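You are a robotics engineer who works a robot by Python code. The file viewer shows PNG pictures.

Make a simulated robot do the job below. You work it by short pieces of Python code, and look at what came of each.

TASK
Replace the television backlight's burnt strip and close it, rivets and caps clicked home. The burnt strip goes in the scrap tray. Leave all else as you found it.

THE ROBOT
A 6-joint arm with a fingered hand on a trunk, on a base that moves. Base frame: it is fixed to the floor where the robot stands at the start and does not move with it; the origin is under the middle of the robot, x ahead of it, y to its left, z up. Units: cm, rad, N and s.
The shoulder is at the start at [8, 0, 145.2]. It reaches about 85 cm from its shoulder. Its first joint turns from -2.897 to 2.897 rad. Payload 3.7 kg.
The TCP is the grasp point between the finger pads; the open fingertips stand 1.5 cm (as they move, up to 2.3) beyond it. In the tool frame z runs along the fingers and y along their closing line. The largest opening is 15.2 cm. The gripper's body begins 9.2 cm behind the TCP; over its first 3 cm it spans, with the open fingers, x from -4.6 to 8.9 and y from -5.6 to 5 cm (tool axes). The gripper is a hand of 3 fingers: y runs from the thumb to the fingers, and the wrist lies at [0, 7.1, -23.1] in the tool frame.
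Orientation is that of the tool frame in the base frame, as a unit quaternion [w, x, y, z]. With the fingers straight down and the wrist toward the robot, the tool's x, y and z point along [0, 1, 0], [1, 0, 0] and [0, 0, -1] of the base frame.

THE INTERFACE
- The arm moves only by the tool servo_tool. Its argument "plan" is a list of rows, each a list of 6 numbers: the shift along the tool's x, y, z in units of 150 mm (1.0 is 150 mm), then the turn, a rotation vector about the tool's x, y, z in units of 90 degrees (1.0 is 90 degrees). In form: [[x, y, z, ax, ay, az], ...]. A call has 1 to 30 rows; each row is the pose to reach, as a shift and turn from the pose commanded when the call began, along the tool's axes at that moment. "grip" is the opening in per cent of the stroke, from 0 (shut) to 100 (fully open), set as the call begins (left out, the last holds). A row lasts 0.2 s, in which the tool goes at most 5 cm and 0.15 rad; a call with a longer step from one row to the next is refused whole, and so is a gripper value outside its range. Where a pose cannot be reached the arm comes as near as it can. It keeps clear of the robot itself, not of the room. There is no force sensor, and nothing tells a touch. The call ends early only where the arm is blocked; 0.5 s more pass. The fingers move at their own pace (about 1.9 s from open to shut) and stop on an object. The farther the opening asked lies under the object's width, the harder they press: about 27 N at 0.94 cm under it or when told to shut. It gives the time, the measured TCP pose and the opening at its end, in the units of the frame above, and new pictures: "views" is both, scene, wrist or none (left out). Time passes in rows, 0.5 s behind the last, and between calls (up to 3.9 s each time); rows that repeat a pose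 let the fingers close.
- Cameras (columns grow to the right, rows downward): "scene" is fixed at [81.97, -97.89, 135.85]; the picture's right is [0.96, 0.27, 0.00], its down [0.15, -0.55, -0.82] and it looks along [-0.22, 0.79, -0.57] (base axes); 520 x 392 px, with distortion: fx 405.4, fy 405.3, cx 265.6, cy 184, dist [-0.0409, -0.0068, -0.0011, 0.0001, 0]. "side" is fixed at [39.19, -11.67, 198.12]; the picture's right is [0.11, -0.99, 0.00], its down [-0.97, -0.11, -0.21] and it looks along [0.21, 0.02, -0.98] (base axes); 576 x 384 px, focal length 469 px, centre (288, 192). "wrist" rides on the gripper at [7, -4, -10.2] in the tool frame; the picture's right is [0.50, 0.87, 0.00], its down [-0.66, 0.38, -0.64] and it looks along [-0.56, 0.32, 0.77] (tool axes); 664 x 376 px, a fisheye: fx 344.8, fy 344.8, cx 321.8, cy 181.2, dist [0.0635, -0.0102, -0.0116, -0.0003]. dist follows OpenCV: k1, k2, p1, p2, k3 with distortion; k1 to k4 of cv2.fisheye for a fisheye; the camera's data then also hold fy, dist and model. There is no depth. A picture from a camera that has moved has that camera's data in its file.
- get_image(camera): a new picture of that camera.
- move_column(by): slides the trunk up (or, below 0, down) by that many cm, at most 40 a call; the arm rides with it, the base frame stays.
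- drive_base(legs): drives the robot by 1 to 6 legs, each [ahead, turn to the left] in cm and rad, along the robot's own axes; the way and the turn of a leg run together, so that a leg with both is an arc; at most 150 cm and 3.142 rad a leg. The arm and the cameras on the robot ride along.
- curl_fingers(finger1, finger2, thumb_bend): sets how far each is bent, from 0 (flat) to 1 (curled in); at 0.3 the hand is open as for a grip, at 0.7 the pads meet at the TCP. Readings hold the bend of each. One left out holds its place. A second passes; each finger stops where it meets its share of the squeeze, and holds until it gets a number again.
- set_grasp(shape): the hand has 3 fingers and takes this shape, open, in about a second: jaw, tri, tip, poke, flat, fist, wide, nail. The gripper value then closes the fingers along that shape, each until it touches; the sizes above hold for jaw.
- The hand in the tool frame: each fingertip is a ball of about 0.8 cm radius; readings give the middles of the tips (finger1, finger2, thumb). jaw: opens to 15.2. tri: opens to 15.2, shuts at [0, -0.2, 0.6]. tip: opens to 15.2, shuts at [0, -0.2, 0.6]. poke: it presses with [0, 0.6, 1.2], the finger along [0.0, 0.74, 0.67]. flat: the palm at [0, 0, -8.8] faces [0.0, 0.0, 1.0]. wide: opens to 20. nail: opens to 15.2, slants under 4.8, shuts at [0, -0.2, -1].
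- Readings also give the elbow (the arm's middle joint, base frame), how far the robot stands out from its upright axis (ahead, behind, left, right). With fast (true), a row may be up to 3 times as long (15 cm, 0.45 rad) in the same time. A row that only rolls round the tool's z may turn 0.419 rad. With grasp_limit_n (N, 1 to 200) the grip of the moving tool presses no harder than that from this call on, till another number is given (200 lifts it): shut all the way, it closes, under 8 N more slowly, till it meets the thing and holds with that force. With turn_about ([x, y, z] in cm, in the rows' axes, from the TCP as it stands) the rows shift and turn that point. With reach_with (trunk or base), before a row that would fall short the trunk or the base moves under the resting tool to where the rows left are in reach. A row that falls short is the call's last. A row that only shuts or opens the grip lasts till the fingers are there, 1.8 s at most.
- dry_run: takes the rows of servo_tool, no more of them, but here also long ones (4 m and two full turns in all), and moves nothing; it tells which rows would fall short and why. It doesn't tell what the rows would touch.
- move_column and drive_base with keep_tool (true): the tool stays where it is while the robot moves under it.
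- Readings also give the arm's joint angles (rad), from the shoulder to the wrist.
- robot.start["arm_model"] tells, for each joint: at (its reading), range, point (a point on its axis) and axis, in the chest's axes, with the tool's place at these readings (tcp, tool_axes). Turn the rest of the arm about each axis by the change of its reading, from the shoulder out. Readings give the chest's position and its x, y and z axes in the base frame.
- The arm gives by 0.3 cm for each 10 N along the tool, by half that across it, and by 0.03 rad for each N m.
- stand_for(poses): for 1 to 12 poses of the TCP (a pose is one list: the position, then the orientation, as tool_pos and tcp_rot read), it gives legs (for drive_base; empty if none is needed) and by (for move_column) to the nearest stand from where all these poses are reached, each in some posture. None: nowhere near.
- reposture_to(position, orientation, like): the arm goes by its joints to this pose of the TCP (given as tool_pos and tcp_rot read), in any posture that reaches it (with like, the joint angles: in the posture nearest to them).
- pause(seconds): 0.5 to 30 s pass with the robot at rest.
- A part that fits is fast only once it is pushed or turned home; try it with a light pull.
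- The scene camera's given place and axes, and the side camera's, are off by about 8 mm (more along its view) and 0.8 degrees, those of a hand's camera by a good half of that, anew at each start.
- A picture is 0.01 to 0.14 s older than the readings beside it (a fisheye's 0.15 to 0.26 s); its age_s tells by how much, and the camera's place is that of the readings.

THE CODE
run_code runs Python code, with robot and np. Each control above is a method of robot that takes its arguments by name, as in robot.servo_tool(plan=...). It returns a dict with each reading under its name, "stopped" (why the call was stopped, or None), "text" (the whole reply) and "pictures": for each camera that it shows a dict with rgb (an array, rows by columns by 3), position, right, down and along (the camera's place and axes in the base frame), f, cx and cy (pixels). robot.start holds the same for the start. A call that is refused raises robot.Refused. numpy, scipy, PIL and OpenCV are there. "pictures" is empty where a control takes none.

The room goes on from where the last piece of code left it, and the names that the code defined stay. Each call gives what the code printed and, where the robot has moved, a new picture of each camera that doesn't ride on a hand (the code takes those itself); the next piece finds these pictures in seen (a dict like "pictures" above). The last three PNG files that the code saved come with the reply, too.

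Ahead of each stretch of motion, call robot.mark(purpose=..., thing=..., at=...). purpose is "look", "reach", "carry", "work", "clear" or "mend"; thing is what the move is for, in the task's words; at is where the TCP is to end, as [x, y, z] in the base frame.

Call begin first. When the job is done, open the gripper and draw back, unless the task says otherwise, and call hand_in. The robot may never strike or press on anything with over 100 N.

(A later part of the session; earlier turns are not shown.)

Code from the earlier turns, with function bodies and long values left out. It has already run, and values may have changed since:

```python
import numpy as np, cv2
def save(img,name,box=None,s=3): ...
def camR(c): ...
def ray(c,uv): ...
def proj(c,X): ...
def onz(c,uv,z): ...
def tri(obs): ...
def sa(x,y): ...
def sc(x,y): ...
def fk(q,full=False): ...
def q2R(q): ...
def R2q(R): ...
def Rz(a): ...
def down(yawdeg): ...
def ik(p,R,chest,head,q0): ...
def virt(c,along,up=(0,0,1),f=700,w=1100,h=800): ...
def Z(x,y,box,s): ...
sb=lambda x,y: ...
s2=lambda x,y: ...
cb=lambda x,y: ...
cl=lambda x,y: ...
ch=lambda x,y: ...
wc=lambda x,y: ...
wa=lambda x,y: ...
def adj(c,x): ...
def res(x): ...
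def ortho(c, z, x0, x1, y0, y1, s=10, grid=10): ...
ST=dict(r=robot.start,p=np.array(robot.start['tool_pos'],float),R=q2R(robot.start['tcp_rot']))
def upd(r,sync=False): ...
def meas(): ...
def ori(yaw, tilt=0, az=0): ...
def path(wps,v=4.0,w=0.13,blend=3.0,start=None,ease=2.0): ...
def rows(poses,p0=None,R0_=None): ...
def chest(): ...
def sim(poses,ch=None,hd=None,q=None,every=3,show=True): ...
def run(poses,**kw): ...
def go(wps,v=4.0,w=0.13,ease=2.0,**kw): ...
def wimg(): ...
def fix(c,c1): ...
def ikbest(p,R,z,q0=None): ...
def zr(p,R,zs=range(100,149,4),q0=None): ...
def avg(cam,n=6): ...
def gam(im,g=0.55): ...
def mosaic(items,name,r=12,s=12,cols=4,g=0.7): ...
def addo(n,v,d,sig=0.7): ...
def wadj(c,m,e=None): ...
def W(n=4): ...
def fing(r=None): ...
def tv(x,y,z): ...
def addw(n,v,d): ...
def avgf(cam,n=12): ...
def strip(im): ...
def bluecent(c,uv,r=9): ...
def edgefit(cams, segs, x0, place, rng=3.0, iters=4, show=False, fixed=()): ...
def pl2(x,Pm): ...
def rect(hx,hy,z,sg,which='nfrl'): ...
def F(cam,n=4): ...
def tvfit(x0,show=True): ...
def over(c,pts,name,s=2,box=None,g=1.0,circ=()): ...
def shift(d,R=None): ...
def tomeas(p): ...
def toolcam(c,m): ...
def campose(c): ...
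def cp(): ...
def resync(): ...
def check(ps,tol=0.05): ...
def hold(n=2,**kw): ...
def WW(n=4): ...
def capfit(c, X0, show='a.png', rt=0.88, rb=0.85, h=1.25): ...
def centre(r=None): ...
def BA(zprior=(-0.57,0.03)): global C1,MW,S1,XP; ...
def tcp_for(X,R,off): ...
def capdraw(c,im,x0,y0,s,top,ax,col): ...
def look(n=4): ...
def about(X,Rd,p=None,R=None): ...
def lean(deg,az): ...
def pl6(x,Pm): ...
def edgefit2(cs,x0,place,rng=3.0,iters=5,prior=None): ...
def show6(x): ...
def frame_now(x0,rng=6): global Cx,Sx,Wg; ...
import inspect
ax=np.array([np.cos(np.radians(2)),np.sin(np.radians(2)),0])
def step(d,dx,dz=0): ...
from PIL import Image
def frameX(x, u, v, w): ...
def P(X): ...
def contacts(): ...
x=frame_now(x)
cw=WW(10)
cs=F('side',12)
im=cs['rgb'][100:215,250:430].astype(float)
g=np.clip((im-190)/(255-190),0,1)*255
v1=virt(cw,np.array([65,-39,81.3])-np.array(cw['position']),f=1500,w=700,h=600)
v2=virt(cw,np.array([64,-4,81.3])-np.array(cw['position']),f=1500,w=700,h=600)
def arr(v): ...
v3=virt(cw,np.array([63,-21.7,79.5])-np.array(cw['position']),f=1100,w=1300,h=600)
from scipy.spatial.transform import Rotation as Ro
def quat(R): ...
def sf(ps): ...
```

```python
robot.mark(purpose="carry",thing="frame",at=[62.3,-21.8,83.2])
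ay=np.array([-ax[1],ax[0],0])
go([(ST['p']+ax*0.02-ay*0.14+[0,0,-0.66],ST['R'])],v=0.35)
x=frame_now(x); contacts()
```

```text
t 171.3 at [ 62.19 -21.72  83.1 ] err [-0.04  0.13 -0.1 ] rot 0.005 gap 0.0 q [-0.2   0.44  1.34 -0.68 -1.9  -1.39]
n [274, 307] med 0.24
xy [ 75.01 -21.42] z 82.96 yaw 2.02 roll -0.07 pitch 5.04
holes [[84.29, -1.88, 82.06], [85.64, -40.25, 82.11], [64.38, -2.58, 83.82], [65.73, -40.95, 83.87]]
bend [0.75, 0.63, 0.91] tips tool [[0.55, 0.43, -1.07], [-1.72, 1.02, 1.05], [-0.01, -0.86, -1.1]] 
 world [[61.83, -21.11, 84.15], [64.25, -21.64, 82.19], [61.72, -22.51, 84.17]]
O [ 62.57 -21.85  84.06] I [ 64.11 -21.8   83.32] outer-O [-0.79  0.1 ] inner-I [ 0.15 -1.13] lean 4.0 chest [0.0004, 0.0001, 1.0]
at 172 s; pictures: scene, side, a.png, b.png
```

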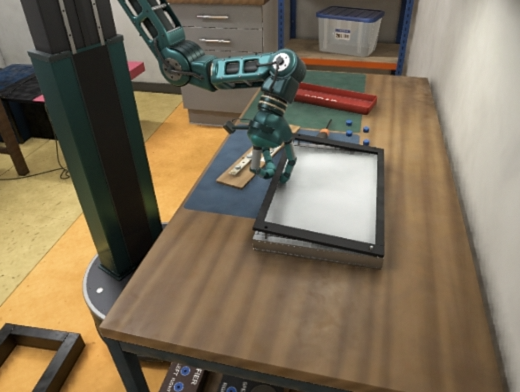

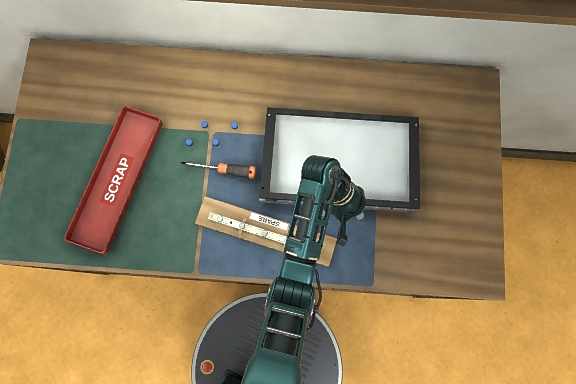

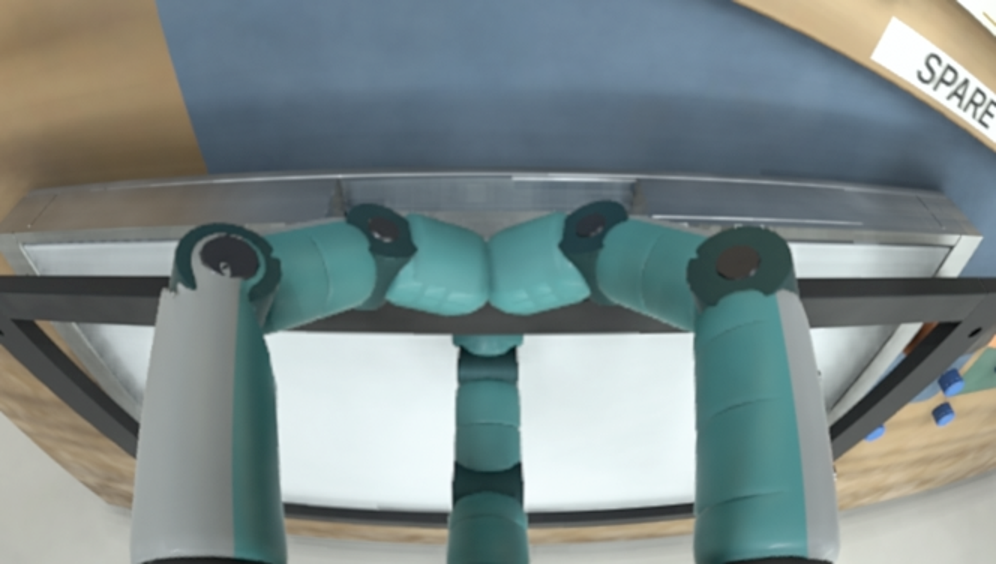

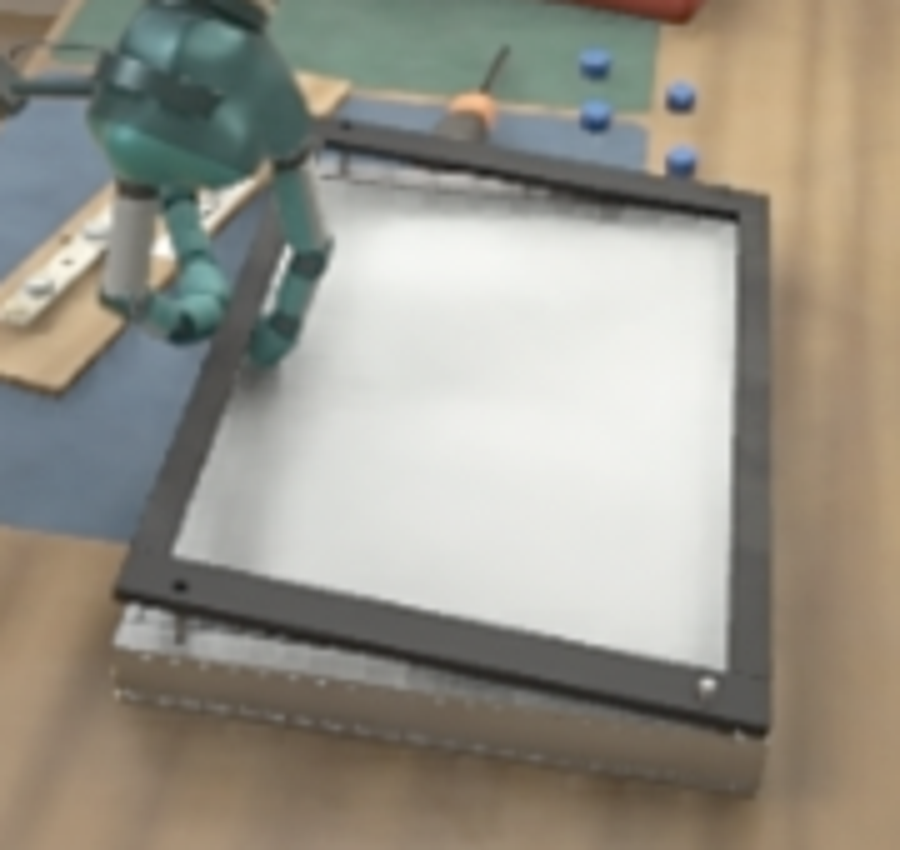

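```python
r=robot.curl_fingers(finger2=0.60); upd(r)
x=frame_now(x); contacts()
```

```text
n [279, 338] med 0.14
xy [ 74.91 -21.42] z 81.82 yaw 1.98 roll -0.08 pitch -0.26
holes [[84.25, -1.89, 81.84], [85.57, -40.27, 81.89], [64.26, -2.58, 81.75], [65.58, -40.95, 81.8]]
bend [0.75, 0.6, 0.9] tips tool [[0.64, 0.43, -0.98], [-2.33, 1.27, 0.57], [-0.07, -0.9, -1.13]] 
 world [[61.8, -21.22, 84.25], [64.92, -21.87, 82.91], [61.79, -22.73, 84.4]]
O [ 62.42 -21.85  81.76] I [ 64.02 -21.8   81.17] outer-O [-0.63  2.56] inner-I [0.89 1.74] lean 4.0 chest [0.0, 0.0, 1.0]
at 174 s; pictures: scene, side, a.png, b.png
```

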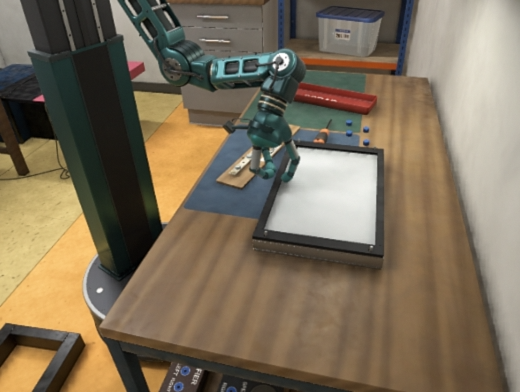

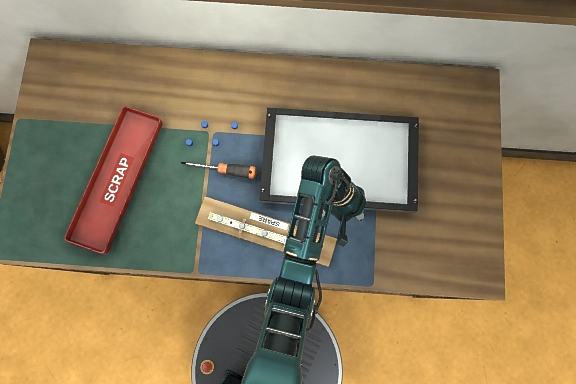

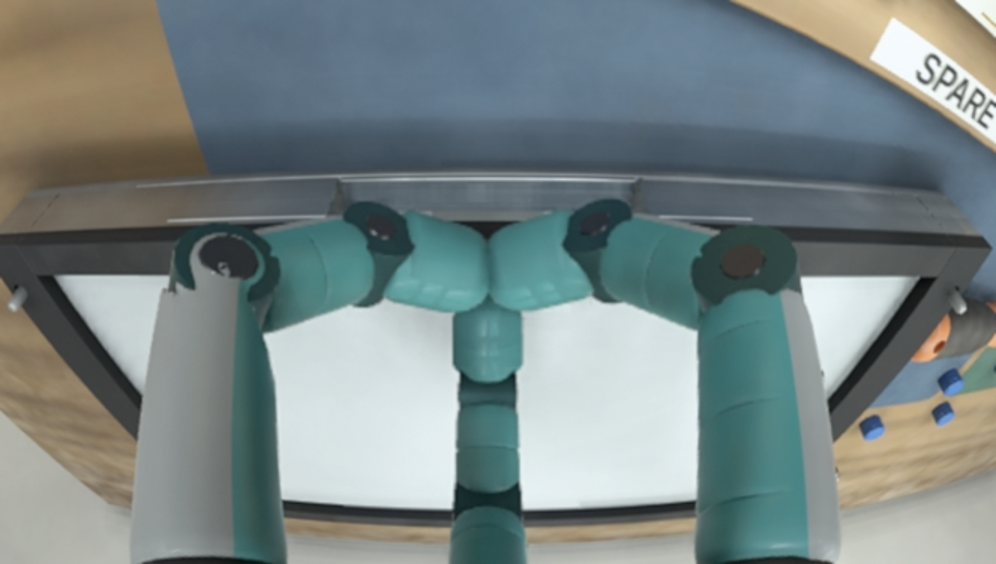

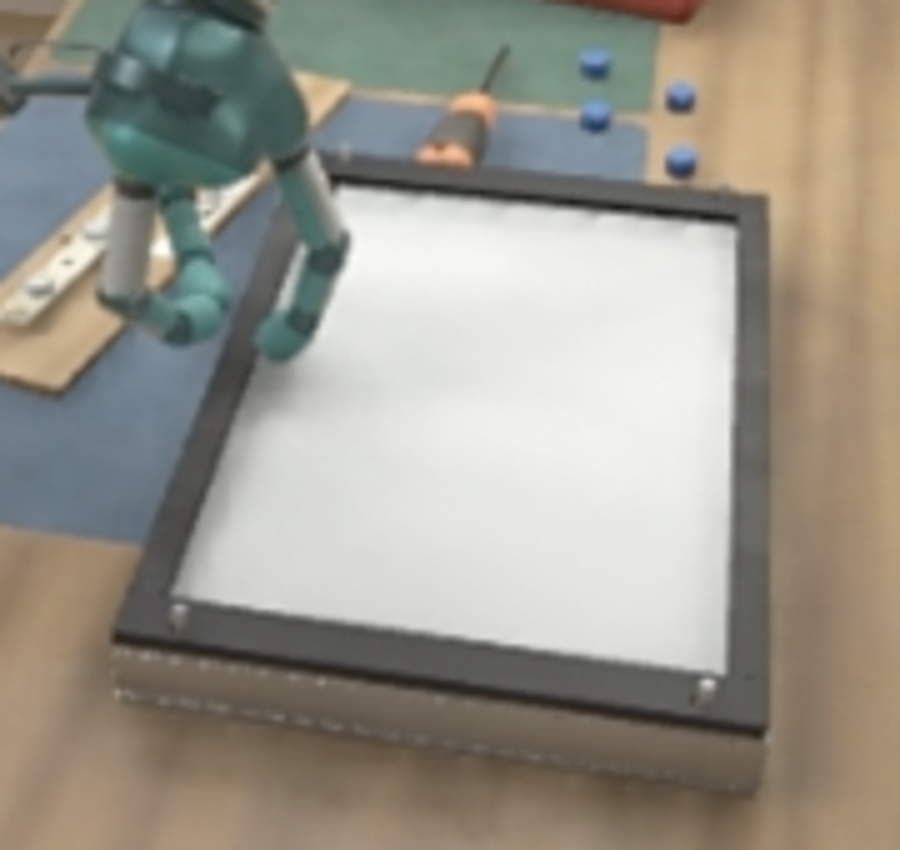

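```python
XSEAT=x.copy()
H1=np.array([55.64,4.79,79.68]); H2=np.array([51.91,-12.89,79.68]); SC=(H1+H2)/2
SA=np.degrees(np.arctan2(*(H1-H2)[[1,0]])); print(SC,SA)
Rs=down(SA+30)
zr(np.array([SC[0],SC[1],79.0]),Rs); zr(np.array([SC[0],SC[1],84.0]),Rs)
for xx in (68.5,75,81.5):
    for yw in (62,122,182,242):
        print(yw,end=' '); zr(np.array([xx,-21.3,78.0]),down(yw))
w=[(ST['p']+[0,0,2.5],ST['R']),(np.array([SC[0],SC[1],84.0]),Rs)]
sim(path(w,v=3,w=0.12))
```

```text
[53.77 -4.05 79.68] 78.0868454194893
[53.77 -4.05 79.  ] z 128 148 q [-0.72  0.14  1.84 -0.75 -1.92 -1.8 ] [-0.72  0.22  0.95 -0.73 -1.31 -1.26] elbow [28. -7. 95.]
[53.77 -4.05 84.  ] z 132 148 q [-0.72  0.15  1.87 -0.76 -1.95 -1.83] [-0.72  0.15  1.26 -0.7  -1.49 -1.42] elbow [28. -7. 99.]
62 [ 68.5 -21.3  78. ] z 124 132 q [-0.24  0.73  0.98 -0.69 -1.92 -1.36] [-0.24  0.83  0.46 -0.64 -1.59 -1.1 ] elbow [ 46. -12. 101.]
122 [ 68.5 -21.3  78. ] z 104 140 q [-0.21  0.78  1.73 -0.57 -1.95 -2.62] [-0.21  0.57  0.66 -0.7  -0.88 -1.89] elbow [ 47. -13.  82.]
182 [ 68.5 -21.3  78. ] z 144 144 q [-0.06  0.73  0.13 -2.3   0.27 -1.07] [-0.06  0.73  0.13 -2.3   0.27 -1.07] elbow [ 45. -17. 121.]
242 [ 68.5 -21.3  78. ] none
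62 [ 75.  -21.3  78. ] z 112 116 q [-0.25  1.09  0.67 -0.7  -1.97 -1.39] [-0.25  1.1   0.51 -0.66 -1.85 -1.28] elbow [ 52. -13.  99.]
122 [ 75.  -21.3  78. ] z 100 132 q [-0.23  1.    1.38 -0.55 -1.85 -2.54] [-0.23  0.78  0.57 -0.65 -0.98 -1.97] elbow [ 51. -13.  85.]
182 [ 75.  -21.3  78. ] none
242 [ 75.  -21.3  78. ] none
62 [ 81.5 -21.3  78. ] none
122 [ 81.5 -21.3  78. ] z 100 120 q [-0.24  1.21  0.87 -0.54 -1.6  -2.38] [-0.24  1.15  0.24 -0.64 -1.02 -1.98] elbow [ 53. -13.  91.]
182 [ 81.5 -21.3  78. ] none
242 [ 81.5 -21.3  78. ] none
0 [ 62.2 -21.8  83.9] q [-0.2   0.44  1.36 -0.68 -1.92 -1.4 ] e0.00 dq0.02 el [ 38. -12. 105.] wr [ 64. -16. 107.]
3 [ 59.7 -16.6  85.2] q [-0.33  0.33  1.59 -0.73 -1.96 -1.58] e0.00 dq0.08 el [ 35. -10. 103.] wr [ 60. -10. 108.]
6 [56.1 -9.  84.5] q [-0.56  0.19  1.76 -0.74 -1.92 -1.71] e0.00 dq0.08 el [ 30.  -8. 101.] wr [ 55.  -2. 108.]
9 [53.8 -4.1 84. ] q [-0.72  0.13  1.81 -0.74 -1.9  -1.77] e0.00 dq0.02 el [ 28.  -7. 101.] wr [ 52.   3. 107.]
at 174 s; pictures: none, as the robot has not moved
```

```python
robot.mark(purpose="reach",thing="spare strip",at=[53.8,-4.05,79.4])
w=[(ST['p']+[-0.3,0,2.5],ST['R']),(np.array([SC[0],SC[1],83.0]),Rs)]
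go(w,v=2.5,w=0.1,grip=24)
cw=look(6); fing()
save(cw['rgb'],'a.png',s=2)
o=ortho(cw,79.68,46,62,-14,14,s=40,grid=2)
print(type(o))
```

```text
t 176.1 at [53.58 -4.13 82.94] err [-0.2  -0.08 -0.06] rot 0.008 gap 3.52 q [-0.72  0.12  1.78 -0.74 -1.87 -1.75]
bend [0.66, 0.66, 0.52] tips tool [[2.21, 1.3, -1.04], [-2.28, 1.27, -1.02], [0.0, -2.62, -1.04]] 
 world [[51.08, -3.55, 83.97], [55.36, -2.19, 83.93], [54.4, -6.59, 83.98]]
<class 'numpy.ndarray'>
at 177 s; pictures: scene, side, a.png
```

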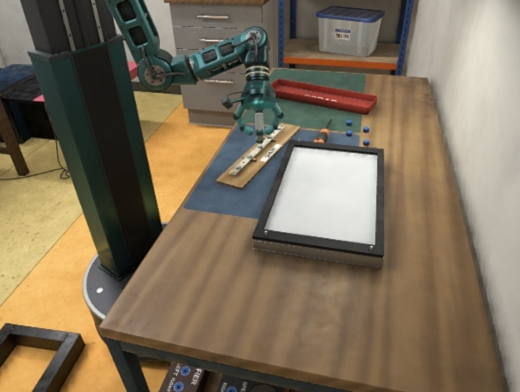

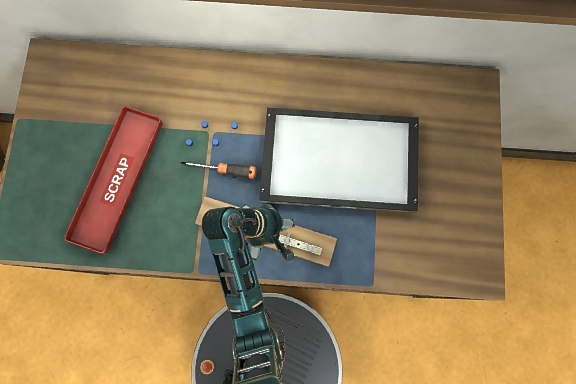

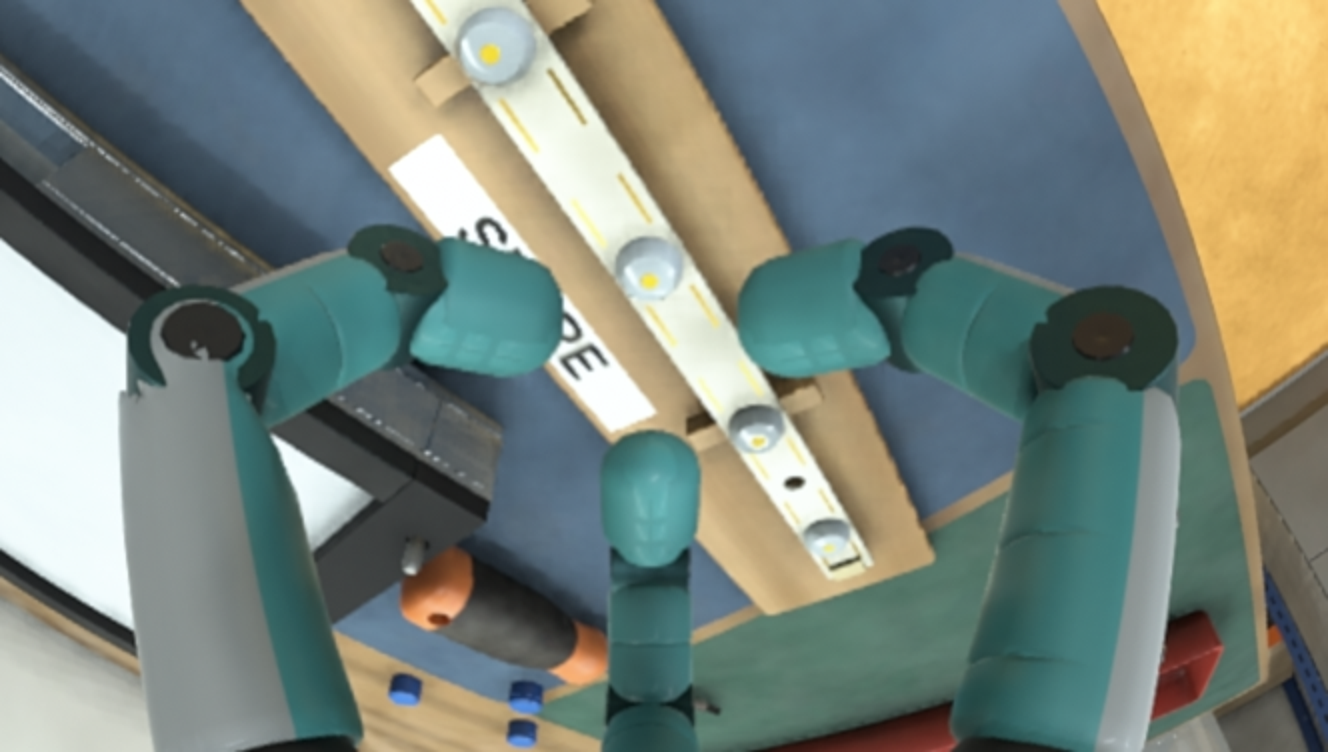

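```python
CSP=cw
o=ortho(cw,79.68,48,60,-13,13,s=45,grid=2)
Image.fromarray(np.uint8(o)).save('a.png'); print(o.shape)
v=virt(cw,np.array([53.3,-6.5,79.7])-np.array(cw['position']),f=1900,w=1200,h=1000)
Image.fromarray(np.uint8(np.clip(arr(v),0,255))).save('b.png')
v=virt(cw,np.array([55.9,6,79.7])-np.array(cw['position']),f=2600,w=1100,h=900)
Image.fromarray(np.uint8(np.clip(arr(v),0,255))).save('c.png')
print(cw['position'])
```

```text
(540, 1170, 3)
[ 48.27 -10.31  93.33]
at 177 s; pictures: a.png, b.png, c.png
```

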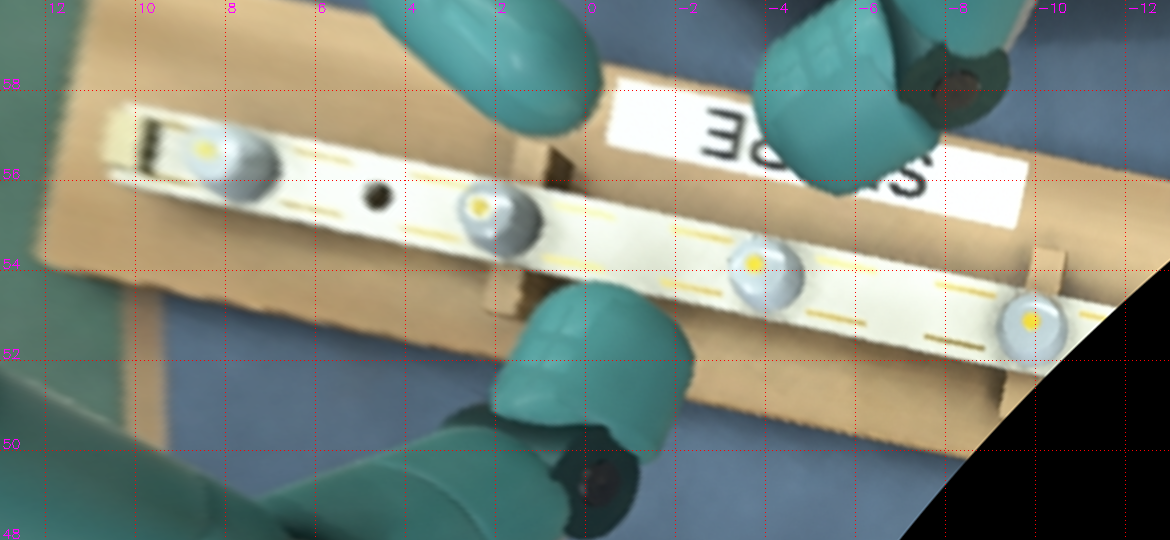

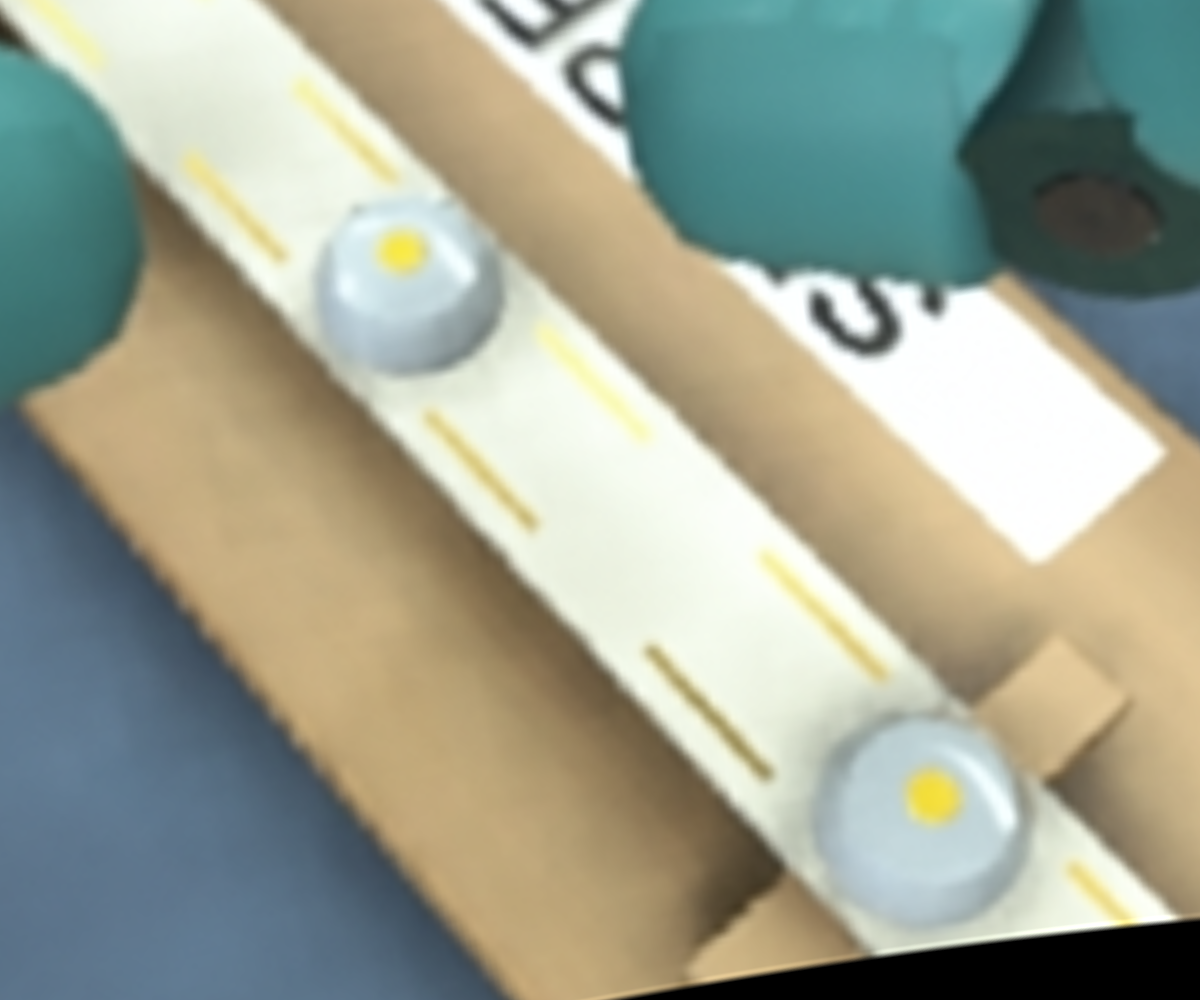

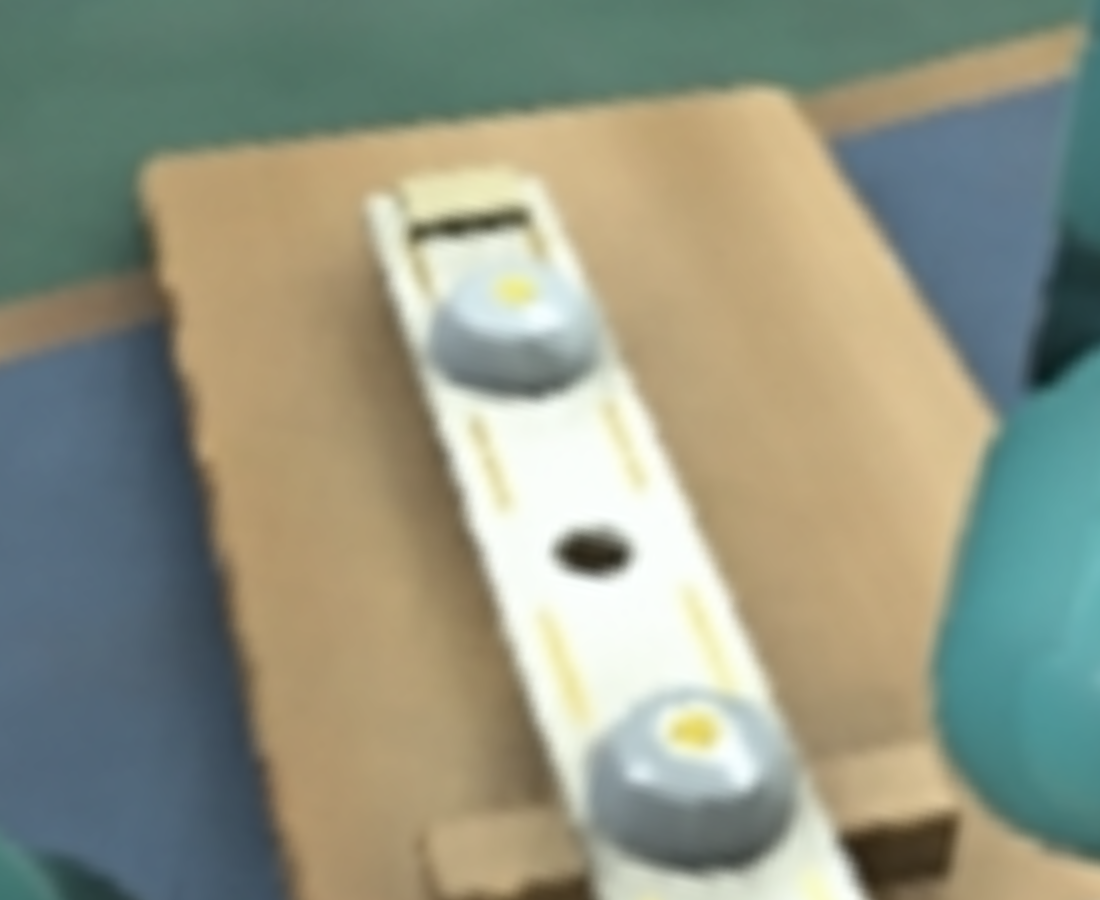

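```python
def dirv(a): return np.array([np.cos(np.radians(a)),np.sin(np.radians(a)),0])
# parking pose: strip along azimuth 92, rising 4.95 deg toward +y
Rp=Ro.from_rotvec(dirv(2)*np.radians(4.95)).as_matrix()@down(122)
PKC=np.array([56.8,19.45,80.04])
OFF=Rs.T@(-0.53*dirv(SA-90)-1.0*dirv(SA)+np.array([0,0,1.08]))   # strip centre in tool frame
print(OFF, Rp@(Rs.T@dirv(SA)))
pp=PKC-Rp@OFF; zr(pp,Rp); zr(pp+[0,0,3],Rp)
SCn=np.array([53.88,-4.1,79.58])
pg=SCn-Rs@OFF; print(pg)
go([(pg+[0.08,0,2.0],Rs),(pg+[0.08,0,0.05],Rs)],v=1.5,grip=30)
cw=look(); fing(); print(ST['r']['chest axes'][2])
save(cw['rgb'],'a.png',s=2)
```

```text
[ 0.96 -0.6  -1.08] [-0.03  1.    0.09]
[57.29 20.56 79.05] z 124 140 q [-1.14  0.59  1.3  -0.66 -1.94 -1.55] [-1.14  0.8   0.24 -0.65 -1.25 -1.03] elbow [36.  6. 98.]
[57.29 20.56 82.05] z 128 140 q [-1.14  0.58  1.28 -0.66 -1.91 -1.52] [-1.14  0.63  0.73 -0.61 -1.5  -1.22] elbow [ 35.   6. 101.]
[54.61 -3.23 78.5 ]
t 177.8 at [54.64 -3.36 78.73] err [-0.05 -0.13  0.18] rot 0.007 gap 4.68 q [-0.73  0.14  1.59 -0.71 -1.75 -1.63]
bend [0.63, 0.63, 0.49] tips tool [[2.75, 1.48, -0.99], [-2.8, 1.52, -0.99], [0.02, -3.06, -0.91]] 
 world [[51.55, -2.82, 79.7], [56.81, -1.06, 79.68], [55.55, -6.29, 79.64]]
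[0.0, 0.0, 1.0]
at 178 s; pictures: scene, side, a.png
```

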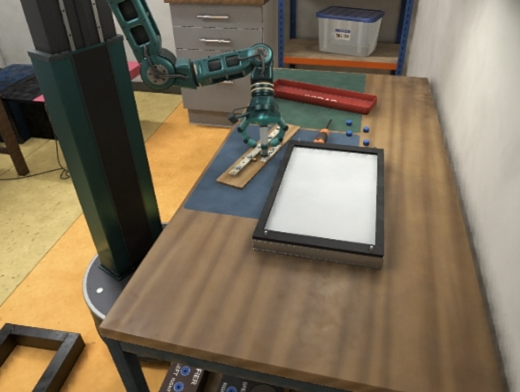

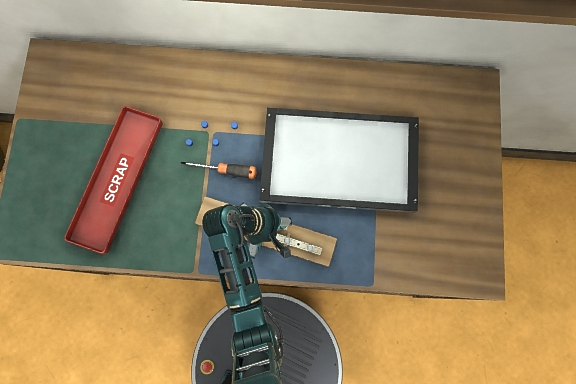

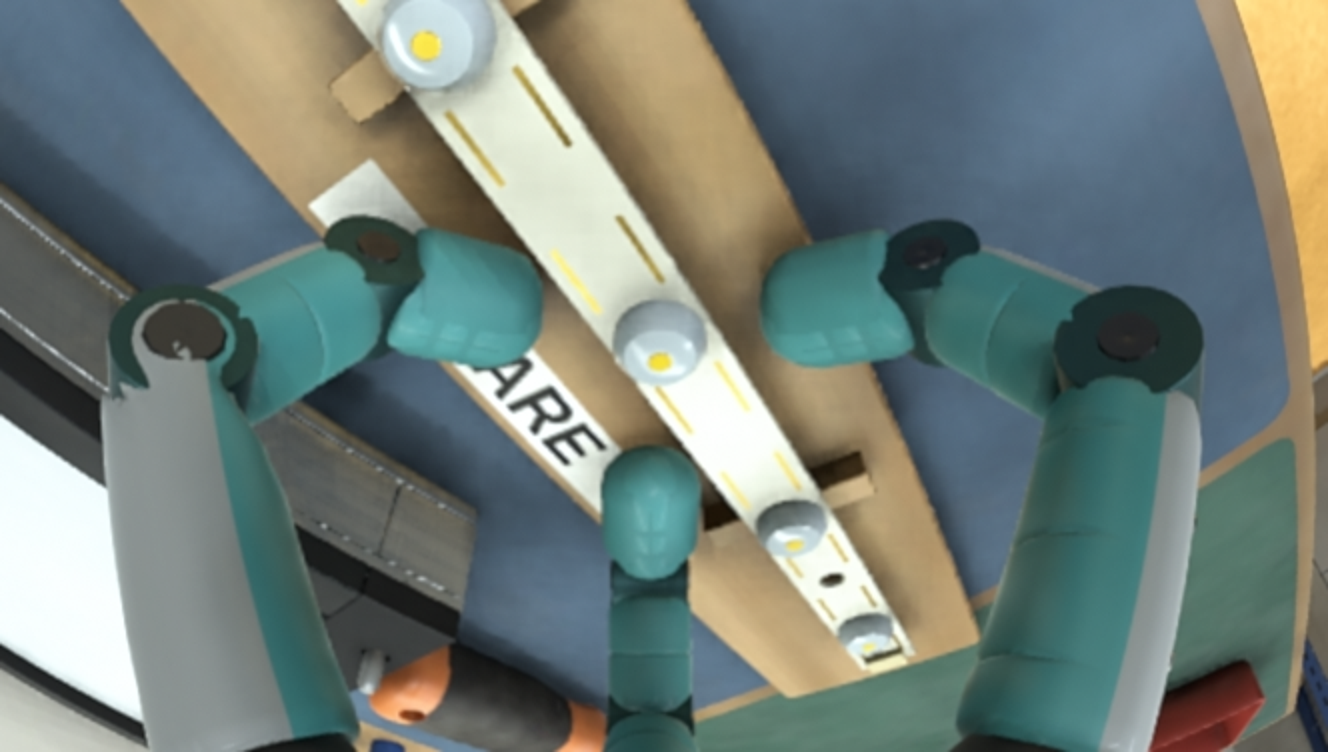

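```python
hold(3,grip=14)
r=robot.pause(seconds=0.5); upd(r); fing(); print(r['finger_gap'])
robot.mark(purpose="carry",thing="spare strip",at=[float(a) for a in pp])
go([(ST['p']+[0,0,2.0],ST['R'])],v=0.8)
cw=look(); fing()
save(cw['rgb'],'a.png',s=2)
cc=F('scene',4); save(gam(cc['rgb'],0.8),'b.png',box=(205,100,315,195),s=9)
```

```text
t 179.8 at [54.7  -3.21 78.78] err [0.01 0.02 0.23] rot 0.006 gap 2.28 q [-0.73  0.14  1.6  -0.71 -1.75 -1.63]
bend [0.71, 0.75, 0.57] tips tool [[1.63, 0.98, -1.15], [-1.02, 0.55, -1.51], [-0.06, -1.69, -1.21]] 
 world [[52.76, -2.82, 80.03], [55.41, -2.39, 80.4], [55.2, -4.82, 80.11]]
2.14
t 181.6 at [54.6  -3.24 80.57] err [-0.09 -0.01  0.02] rot 0.006 gap 1.96 q [-0.73  0.15  1.66 -0.72 -1.8  -1.67]
bend [0.71, 0.71, 0.57] tips tool [[1.61, 0.94, -0.98], [-1.54, 0.92, -0.99], [0.04, -1.82, -1.0]] 
 world [[52.78, -2.85, 81.54], [55.78, -1.9, 81.53], [55.13, -4.99, 81.55]]
at 182 s; pictures: scene, side, a.png, b.png
```

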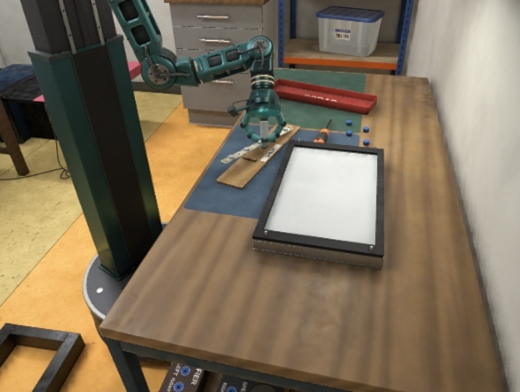

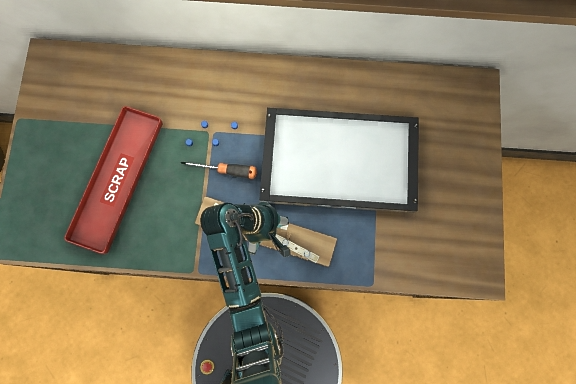

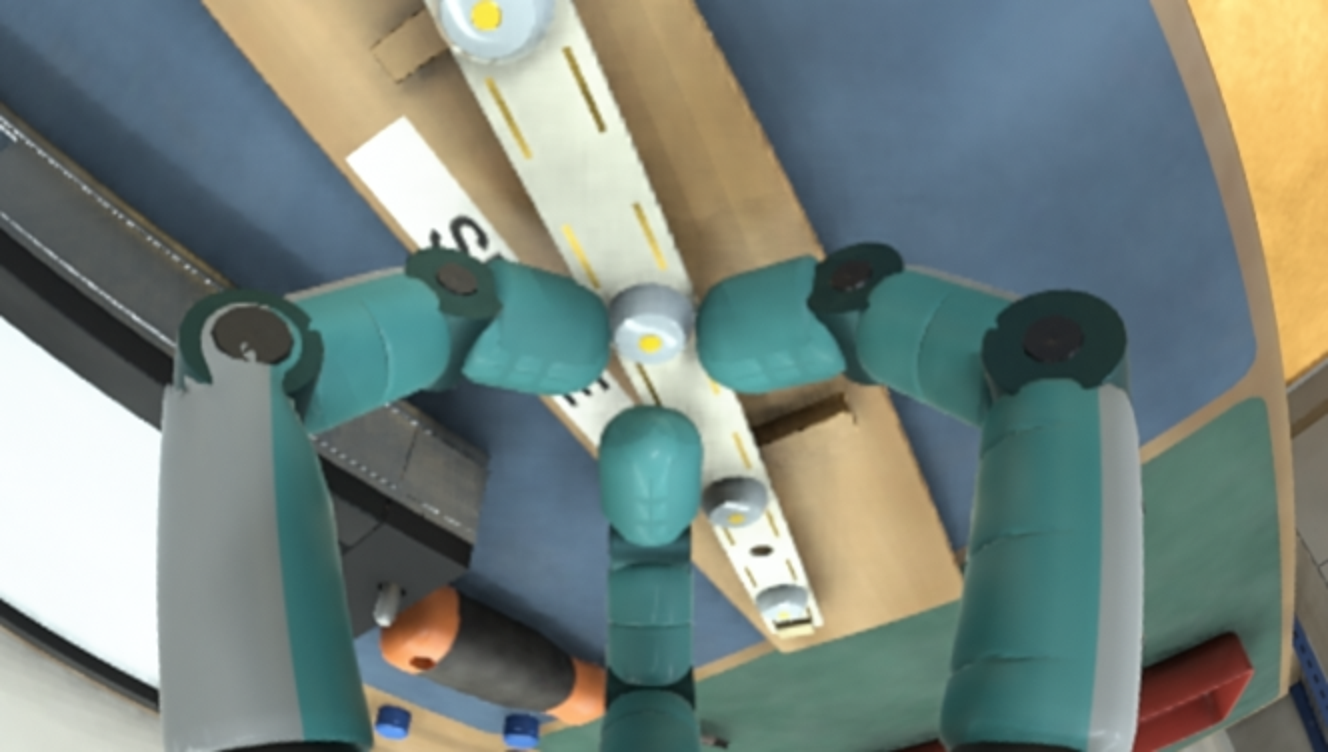

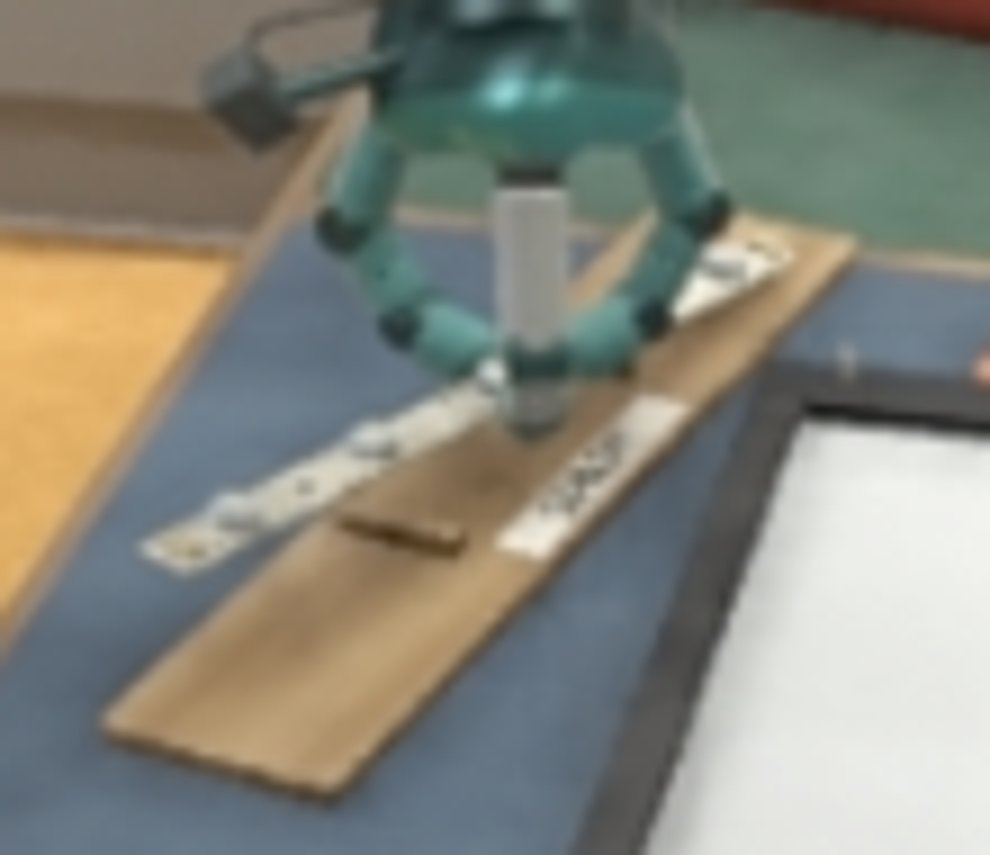

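```python
from scipy.optimize import least_squares
def blob(c,uv,kind='y',R=7):
    im=c['rgb'].astype(float); u,v=int(round(uv[0])),int(round(uv[1]))
    v0,v1,u0,u1=max(v-R,0),min(v+R+1,im.shape[0]),max(u-R,0),min(u+R+1,im.shape[1])
    p=im[v0:v1,u0:u1]
    w=((p[...,0]+p[...,1])/2-p[...,2]) if kind=='y' else (-p.mean(2) if kind=='k' else p.mean(2))
    w=w-(np.median(w)+0.4*(w.max()-np.median(w))); w=np.clip(w,0,None)
    from scipy import ndimage as ni
    L,n=ni.label(w>0); yy,xx=np.mgrid[v0:v1,u0:u1]
    best=min(range(1,n+1),key=lambda k:((xx[L==k]-uv[0])**2+(yy[L==k]-uv[1])**2).min()-0.01*(L==k).sum())
    w=w*(L==best); return np.array([(w*xx).sum()/w.sum(),(w*yy).sum()/w.sum()])
HL=0.65
def sR(s): return Ro.from_euler('ZYX',[s[3],-s[4],s[5]],degrees=True).as_matrix()   # s: centre(3), azimuth, rise, roll
def sX(s,a,b=0,h=0): return np.array(s[:3])+sR(s)@np.array([a,b,h])
def sfit(obs,s0,pri=(1e3,1e3,1e3,1e3,1e3,3.0)):
    s0=np.array(s0,float)
    def f(s): return np.concatenate([(np.ravel(proj(c,sX(s,*q)))-uv)/0.5 for c,uv,q in obs]+[(s-s0)/np.array(pri)])
    o=least_squares(f,s0); print('strip',np.round(o.x,2),'res',np.round(o.fun[:-6]*0.5,1)); return o.x
# calibrate lens height on the approach picture
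pts={-6:(491,53),0:(649,281),6:(758,442),12:(829,547)}
for HL in (0.5,0.6,0.7):
    ob=[(CSP,blob(CSP,np.array(p)/2),(a,0,HL)) for a,p in pts.items()]+[(CSP,blob(CSP,(397,241),'k'),(9,0,-0.03))]
    sfit(ob,[53.8,-4.1,79.68,78,0,0],pri=(9,9,9,9,9,0.01))
HL=0.6
pts={-6:(486,15),0:(650,343),6:(735,519)}
ob=[(cw,blob(cw,np.array(p)/2,R=9),(a,0,HL)) for a,p in pts.items()]+[(cw,blob(cw,(380.5,275),'k',5),(9,0,-0.03)),(cc,blob(cc,(205+307/9-.5,100+487/9-.5),'k',2),(-9,0,0))]
s=sfit(ob,[53.8,-4.1,81.5,66,0,0])
```

```text
strip [53.87 -4.06 79.79 78.16 -0.64  0.  ] res [-0.   0.  -0.  -0.1 -0.  -0.5 -0.1 -1.   0.1  1.6]
strip [53.87 -4.06 79.69 78.18 -0.45  0.  ] res [ 0.  -0.  -0.  -0.   0.  -0.2  0.  -0.5 -0.   0.7]
strip [53.88 -4.06 79.59 78.2  -0.26  0.  ] res [ 0.  -0.  -0.1  0.   0.1  0.1  0.1  0.  -0.2 -0.1]
strip [54.08 -3.95 81.05 68.14 -5.45  2.68] res [ 0.  -0.   0.  -0.2  0.1 -0.5 -0.2  0.6  1.3 -1.2]
at 182 s; pictures: none, as the robot has not moved
```

```python
HL=0.67
ob=[(cw,blob(cw,np.array(p)/2,R=9),(a,0,HL)) for a,p in pts.items()]+[(cw,blob(cw,(380.5,275),'k',5),(9,0,-0.03)),(cc,blob(cc,(205+307/9-.5,100+487/9-.5),'k',2),(-9,0,0))]
s=sfit(ob,[53.8,-4.1,81.5,66,0,0])
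def mpose():
    r=ST['r']; q=r['tcp_rot']; return np.array(r['tool_pos']),Ro.from_quat([q[1],q[2],q[3],q[0]]).as_matrix()
def inhand(s):
    p,R=mpose(); return R.T@(np.array(s[:3])-p),R.T@sR(s)
def pose_for(s,ih):
    R=sR(s)@ih[1].T; return np.array(s[:3])-R@ih[0],R
IH=inhand(s)
sp=np.array([56.8,19.45,80.14,92,4.95,0])
pp,Rp=pose_for(sp,IH); print(pp,Rp[:,2]); zr(pp,Rp); zr(pp+[0,0,2.5],Rp)
w=[(ST['p']+[0,1,2.0],ST['R']),(pp+[0,-3,2.6],Rp),(pp+[0,0,1.0],Rp)]
ps=path(w,v=2.2,w=0.08); sim(ps)
for p,R in ps:
    c=p+R@IH[0]; d=(R@IH[1])[:,0]; print(np.round(c-15*d,1),np.round(c+15*d,1))
```

```text
strip [54.08 -3.95 80.98 68.17 -5.2   2.61] res [ 0.  -0.1 -0.  -0.2  0.1  0.  -0.2  0.1  1.3 -0.8]
[57.01 20.36 79.88] [ 0.04  0.17 -0.98]
[57.01 20.36 79.88] z 120 144 q [-1.13  0.52  1.62 -0.65 -1.95 -1.77] [-1.13  0.58  0.56 -0.67 -1.14 -1.17] elbow [35.  5. 92.]
[57.01 20.36 82.38] z 124 144 q [-1.13  0.5   1.59 -0.64 -1.91 -1.74] [-1.13  0.51  0.81 -0.63 -1.28 -1.29] elbow [34.  4. 96.]
0 [54.7 -3.  81. ] q [-0.73  0.15  1.68 -0.72 -1.82 -1.68] e0.00 dq0.02 el [ 28.  -6. 101.] wr [ 52.   4. 104.]
3 [55.2  1.8 82.5] q [-0.84  0.2   1.68 -0.7  -1.85 -1.68] e0.00 dq0.04 el [ 29.  -5. 101.] wr [ 52.   8. 106.]
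6 [55.9  8.1 82.5] q [-0.95  0.26  1.6  -0.66 -1.79 -1.64] e0.00 dq0.03 el [ 30.  -3. 102.] wr [ 52.  12. 106.]
9 [56.7 14.5 82.5] q [-1.04  0.33  1.49 -0.61 -1.7  -1.62] e0.00 dq0.04 el [ 31.  -0. 103.] wr [ 51.  17. 106.]
12 [57.  19.9 81.1] q [-1.12  0.43  1.29 -0.6  -1.6  -1.52] e0.00 dq0.08 el [ 33.   3. 104.] wr [ 51.  21. 105.]
13 [57.  20.4 80.9] q [-1.13  0.44  1.26 -0.6  -1.59 -1.51] e0.00 dq0.03 el [ 33.   3. 105.] wr [ 51.  22. 104.]
[ 48.6 -17.6  82.7] [59.7 10.2 80.1]
[ 48.8 -16.7  83.6] [59.6 11.2 81.1]
[ 49.4 -15.2  84. ] [59.4 13.1 81.9]
[ 50.3 -13.3  83.7] [59.1 15.4 82.2]
[ 51.3 -11.4  83.4] [58.7 17.6 82.4]
[52.2 -9.4 83.1] [58.3 19.9 82.7]
[53.1 -7.5 82.7] [58.  22.1 83. ]
[54.1 -5.5 82.4] [57.6 24.3 83.2]
[55.  -3.4 82.1] [57.2 26.5 83.5]
[56.  -1.4 81.8] [56.8 28.5 83.7]
[56.9  0.7 81.5] [56.5 30.6 83.8]
[57.3  2.7 80.8] [56.3 32.6 83.4]
[57.3  4.1 80.1] [56.3 33.9 82.7]
[57.3  4.5 79.8] [56.3 34.4 82.4]
at 182 s; pictures: none, as the robot has not moved
```

```python
robot.mark(purpose="carry",thing="spare strip",at=[float(a) for a in pp])
go(w,v=2.2,w=0.08)
cw=look(); fing()
p,R=mpose(); cpred=p+R@IH[0]; Rpred=R@IH[1]
pts3=[cpred+Rpred@np.array(q) for q in [(-6,0,HL),(0,0,HL),(6,0,HL),(12,0,HL),(9,0,0),(-9,0,0),(15,0,0),(-15,0,0)]]
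over(cw,pts3,'a.png',s=2)
cc=F('scene',4); over(cc,pts3,'b.png',s=8,box=(225,75,335,165),g=0.8)
```

```text
t 185.2 at [56.88 20.37 81.04] err [-0.13  0.01  0.16] rot 0.005 gap 1.97 q [-1.13  0.44  1.26 -0.6  -1.59 -1.5 ]
bend [0.71, 0.71, 0.57] tips tool [[1.61, 0.94, -0.98], [-1.54, 0.92, -0.99], [0.04, -1.82, -1.0]] 
 world [[55.0, 19.8, 81.88], [57.36, 21.84, 82.34], [58.01, 18.79, 81.83]]
at 186 s; pictures: scene, side, a.png, b.png
```

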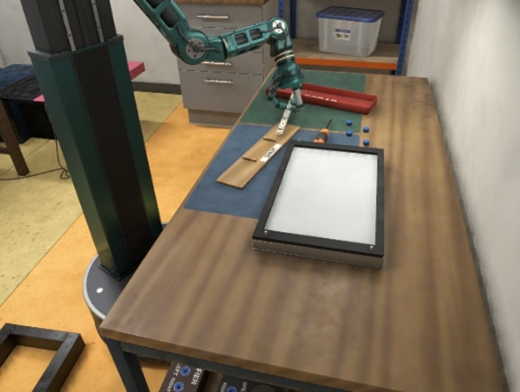

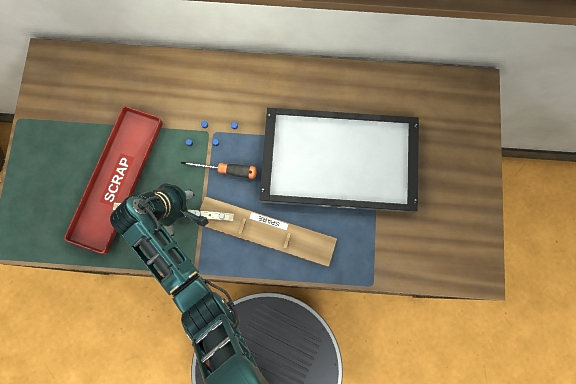

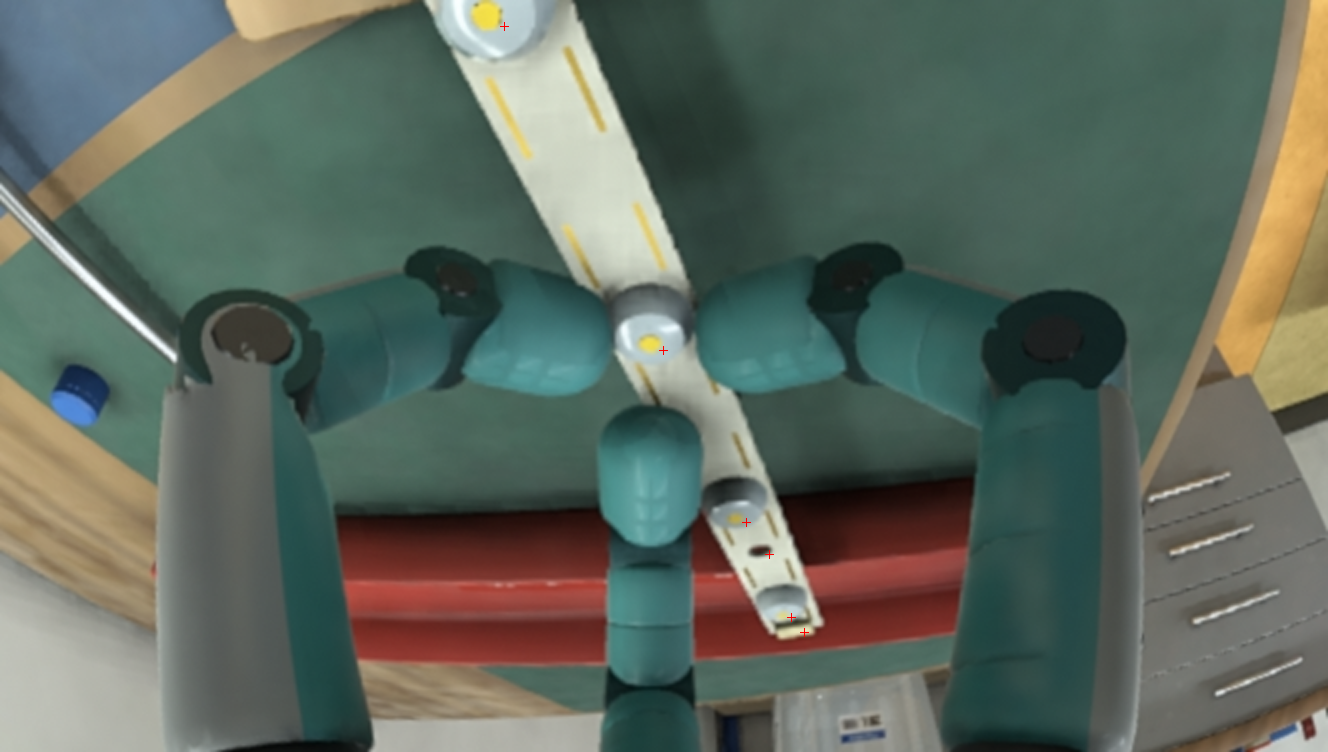

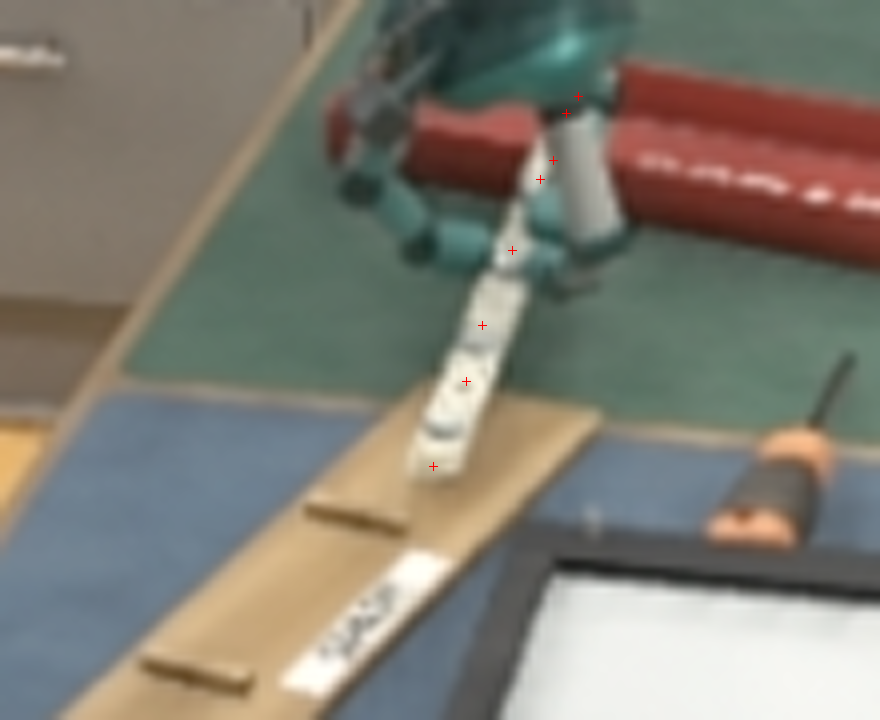

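```python
go([(pp+[0,0,-0.22],Rp)],v=0.5)
robot.mark(purpose="clear",thing="spare strip",at=[57.0,20.0,85.0])
hold(3,grip=30)
cw=look(); fing(); save(cw['rgb'],'a.png',s=2)
cc=F('scene',4); save(gam(cc['rgb'],0.8),'b.png',s=8,box=(225,75,335,165))
```

```text
t 186.8 at [56.98 20.43 79.88] err [-0.03  0.07  0.22] rot 0.005 gap 2.01 q [-1.13  0.44  1.22 -0.6  -1.56 -1.48]
t 188.3 at [56.94 20.45 79.76] err [-0.07  0.09  0.1 ] rot 0.006 gap 4.77 q [-1.13  0.44  1.22 -0.6  -1.55 -1.48]
bend [0.63, 0.61, 0.49] tips tool [[2.69, 1.47, -0.97], [-2.72, 1.55, -1.01], [-0.02, -3.15, -1.09]] 
 world [[53.96, 19.61, 80.42], [57.94, 23.18, 81.27], [59.05, 17.94, 80.43]]
at 189 s; pictures: scene, side, a.png, b.png
```

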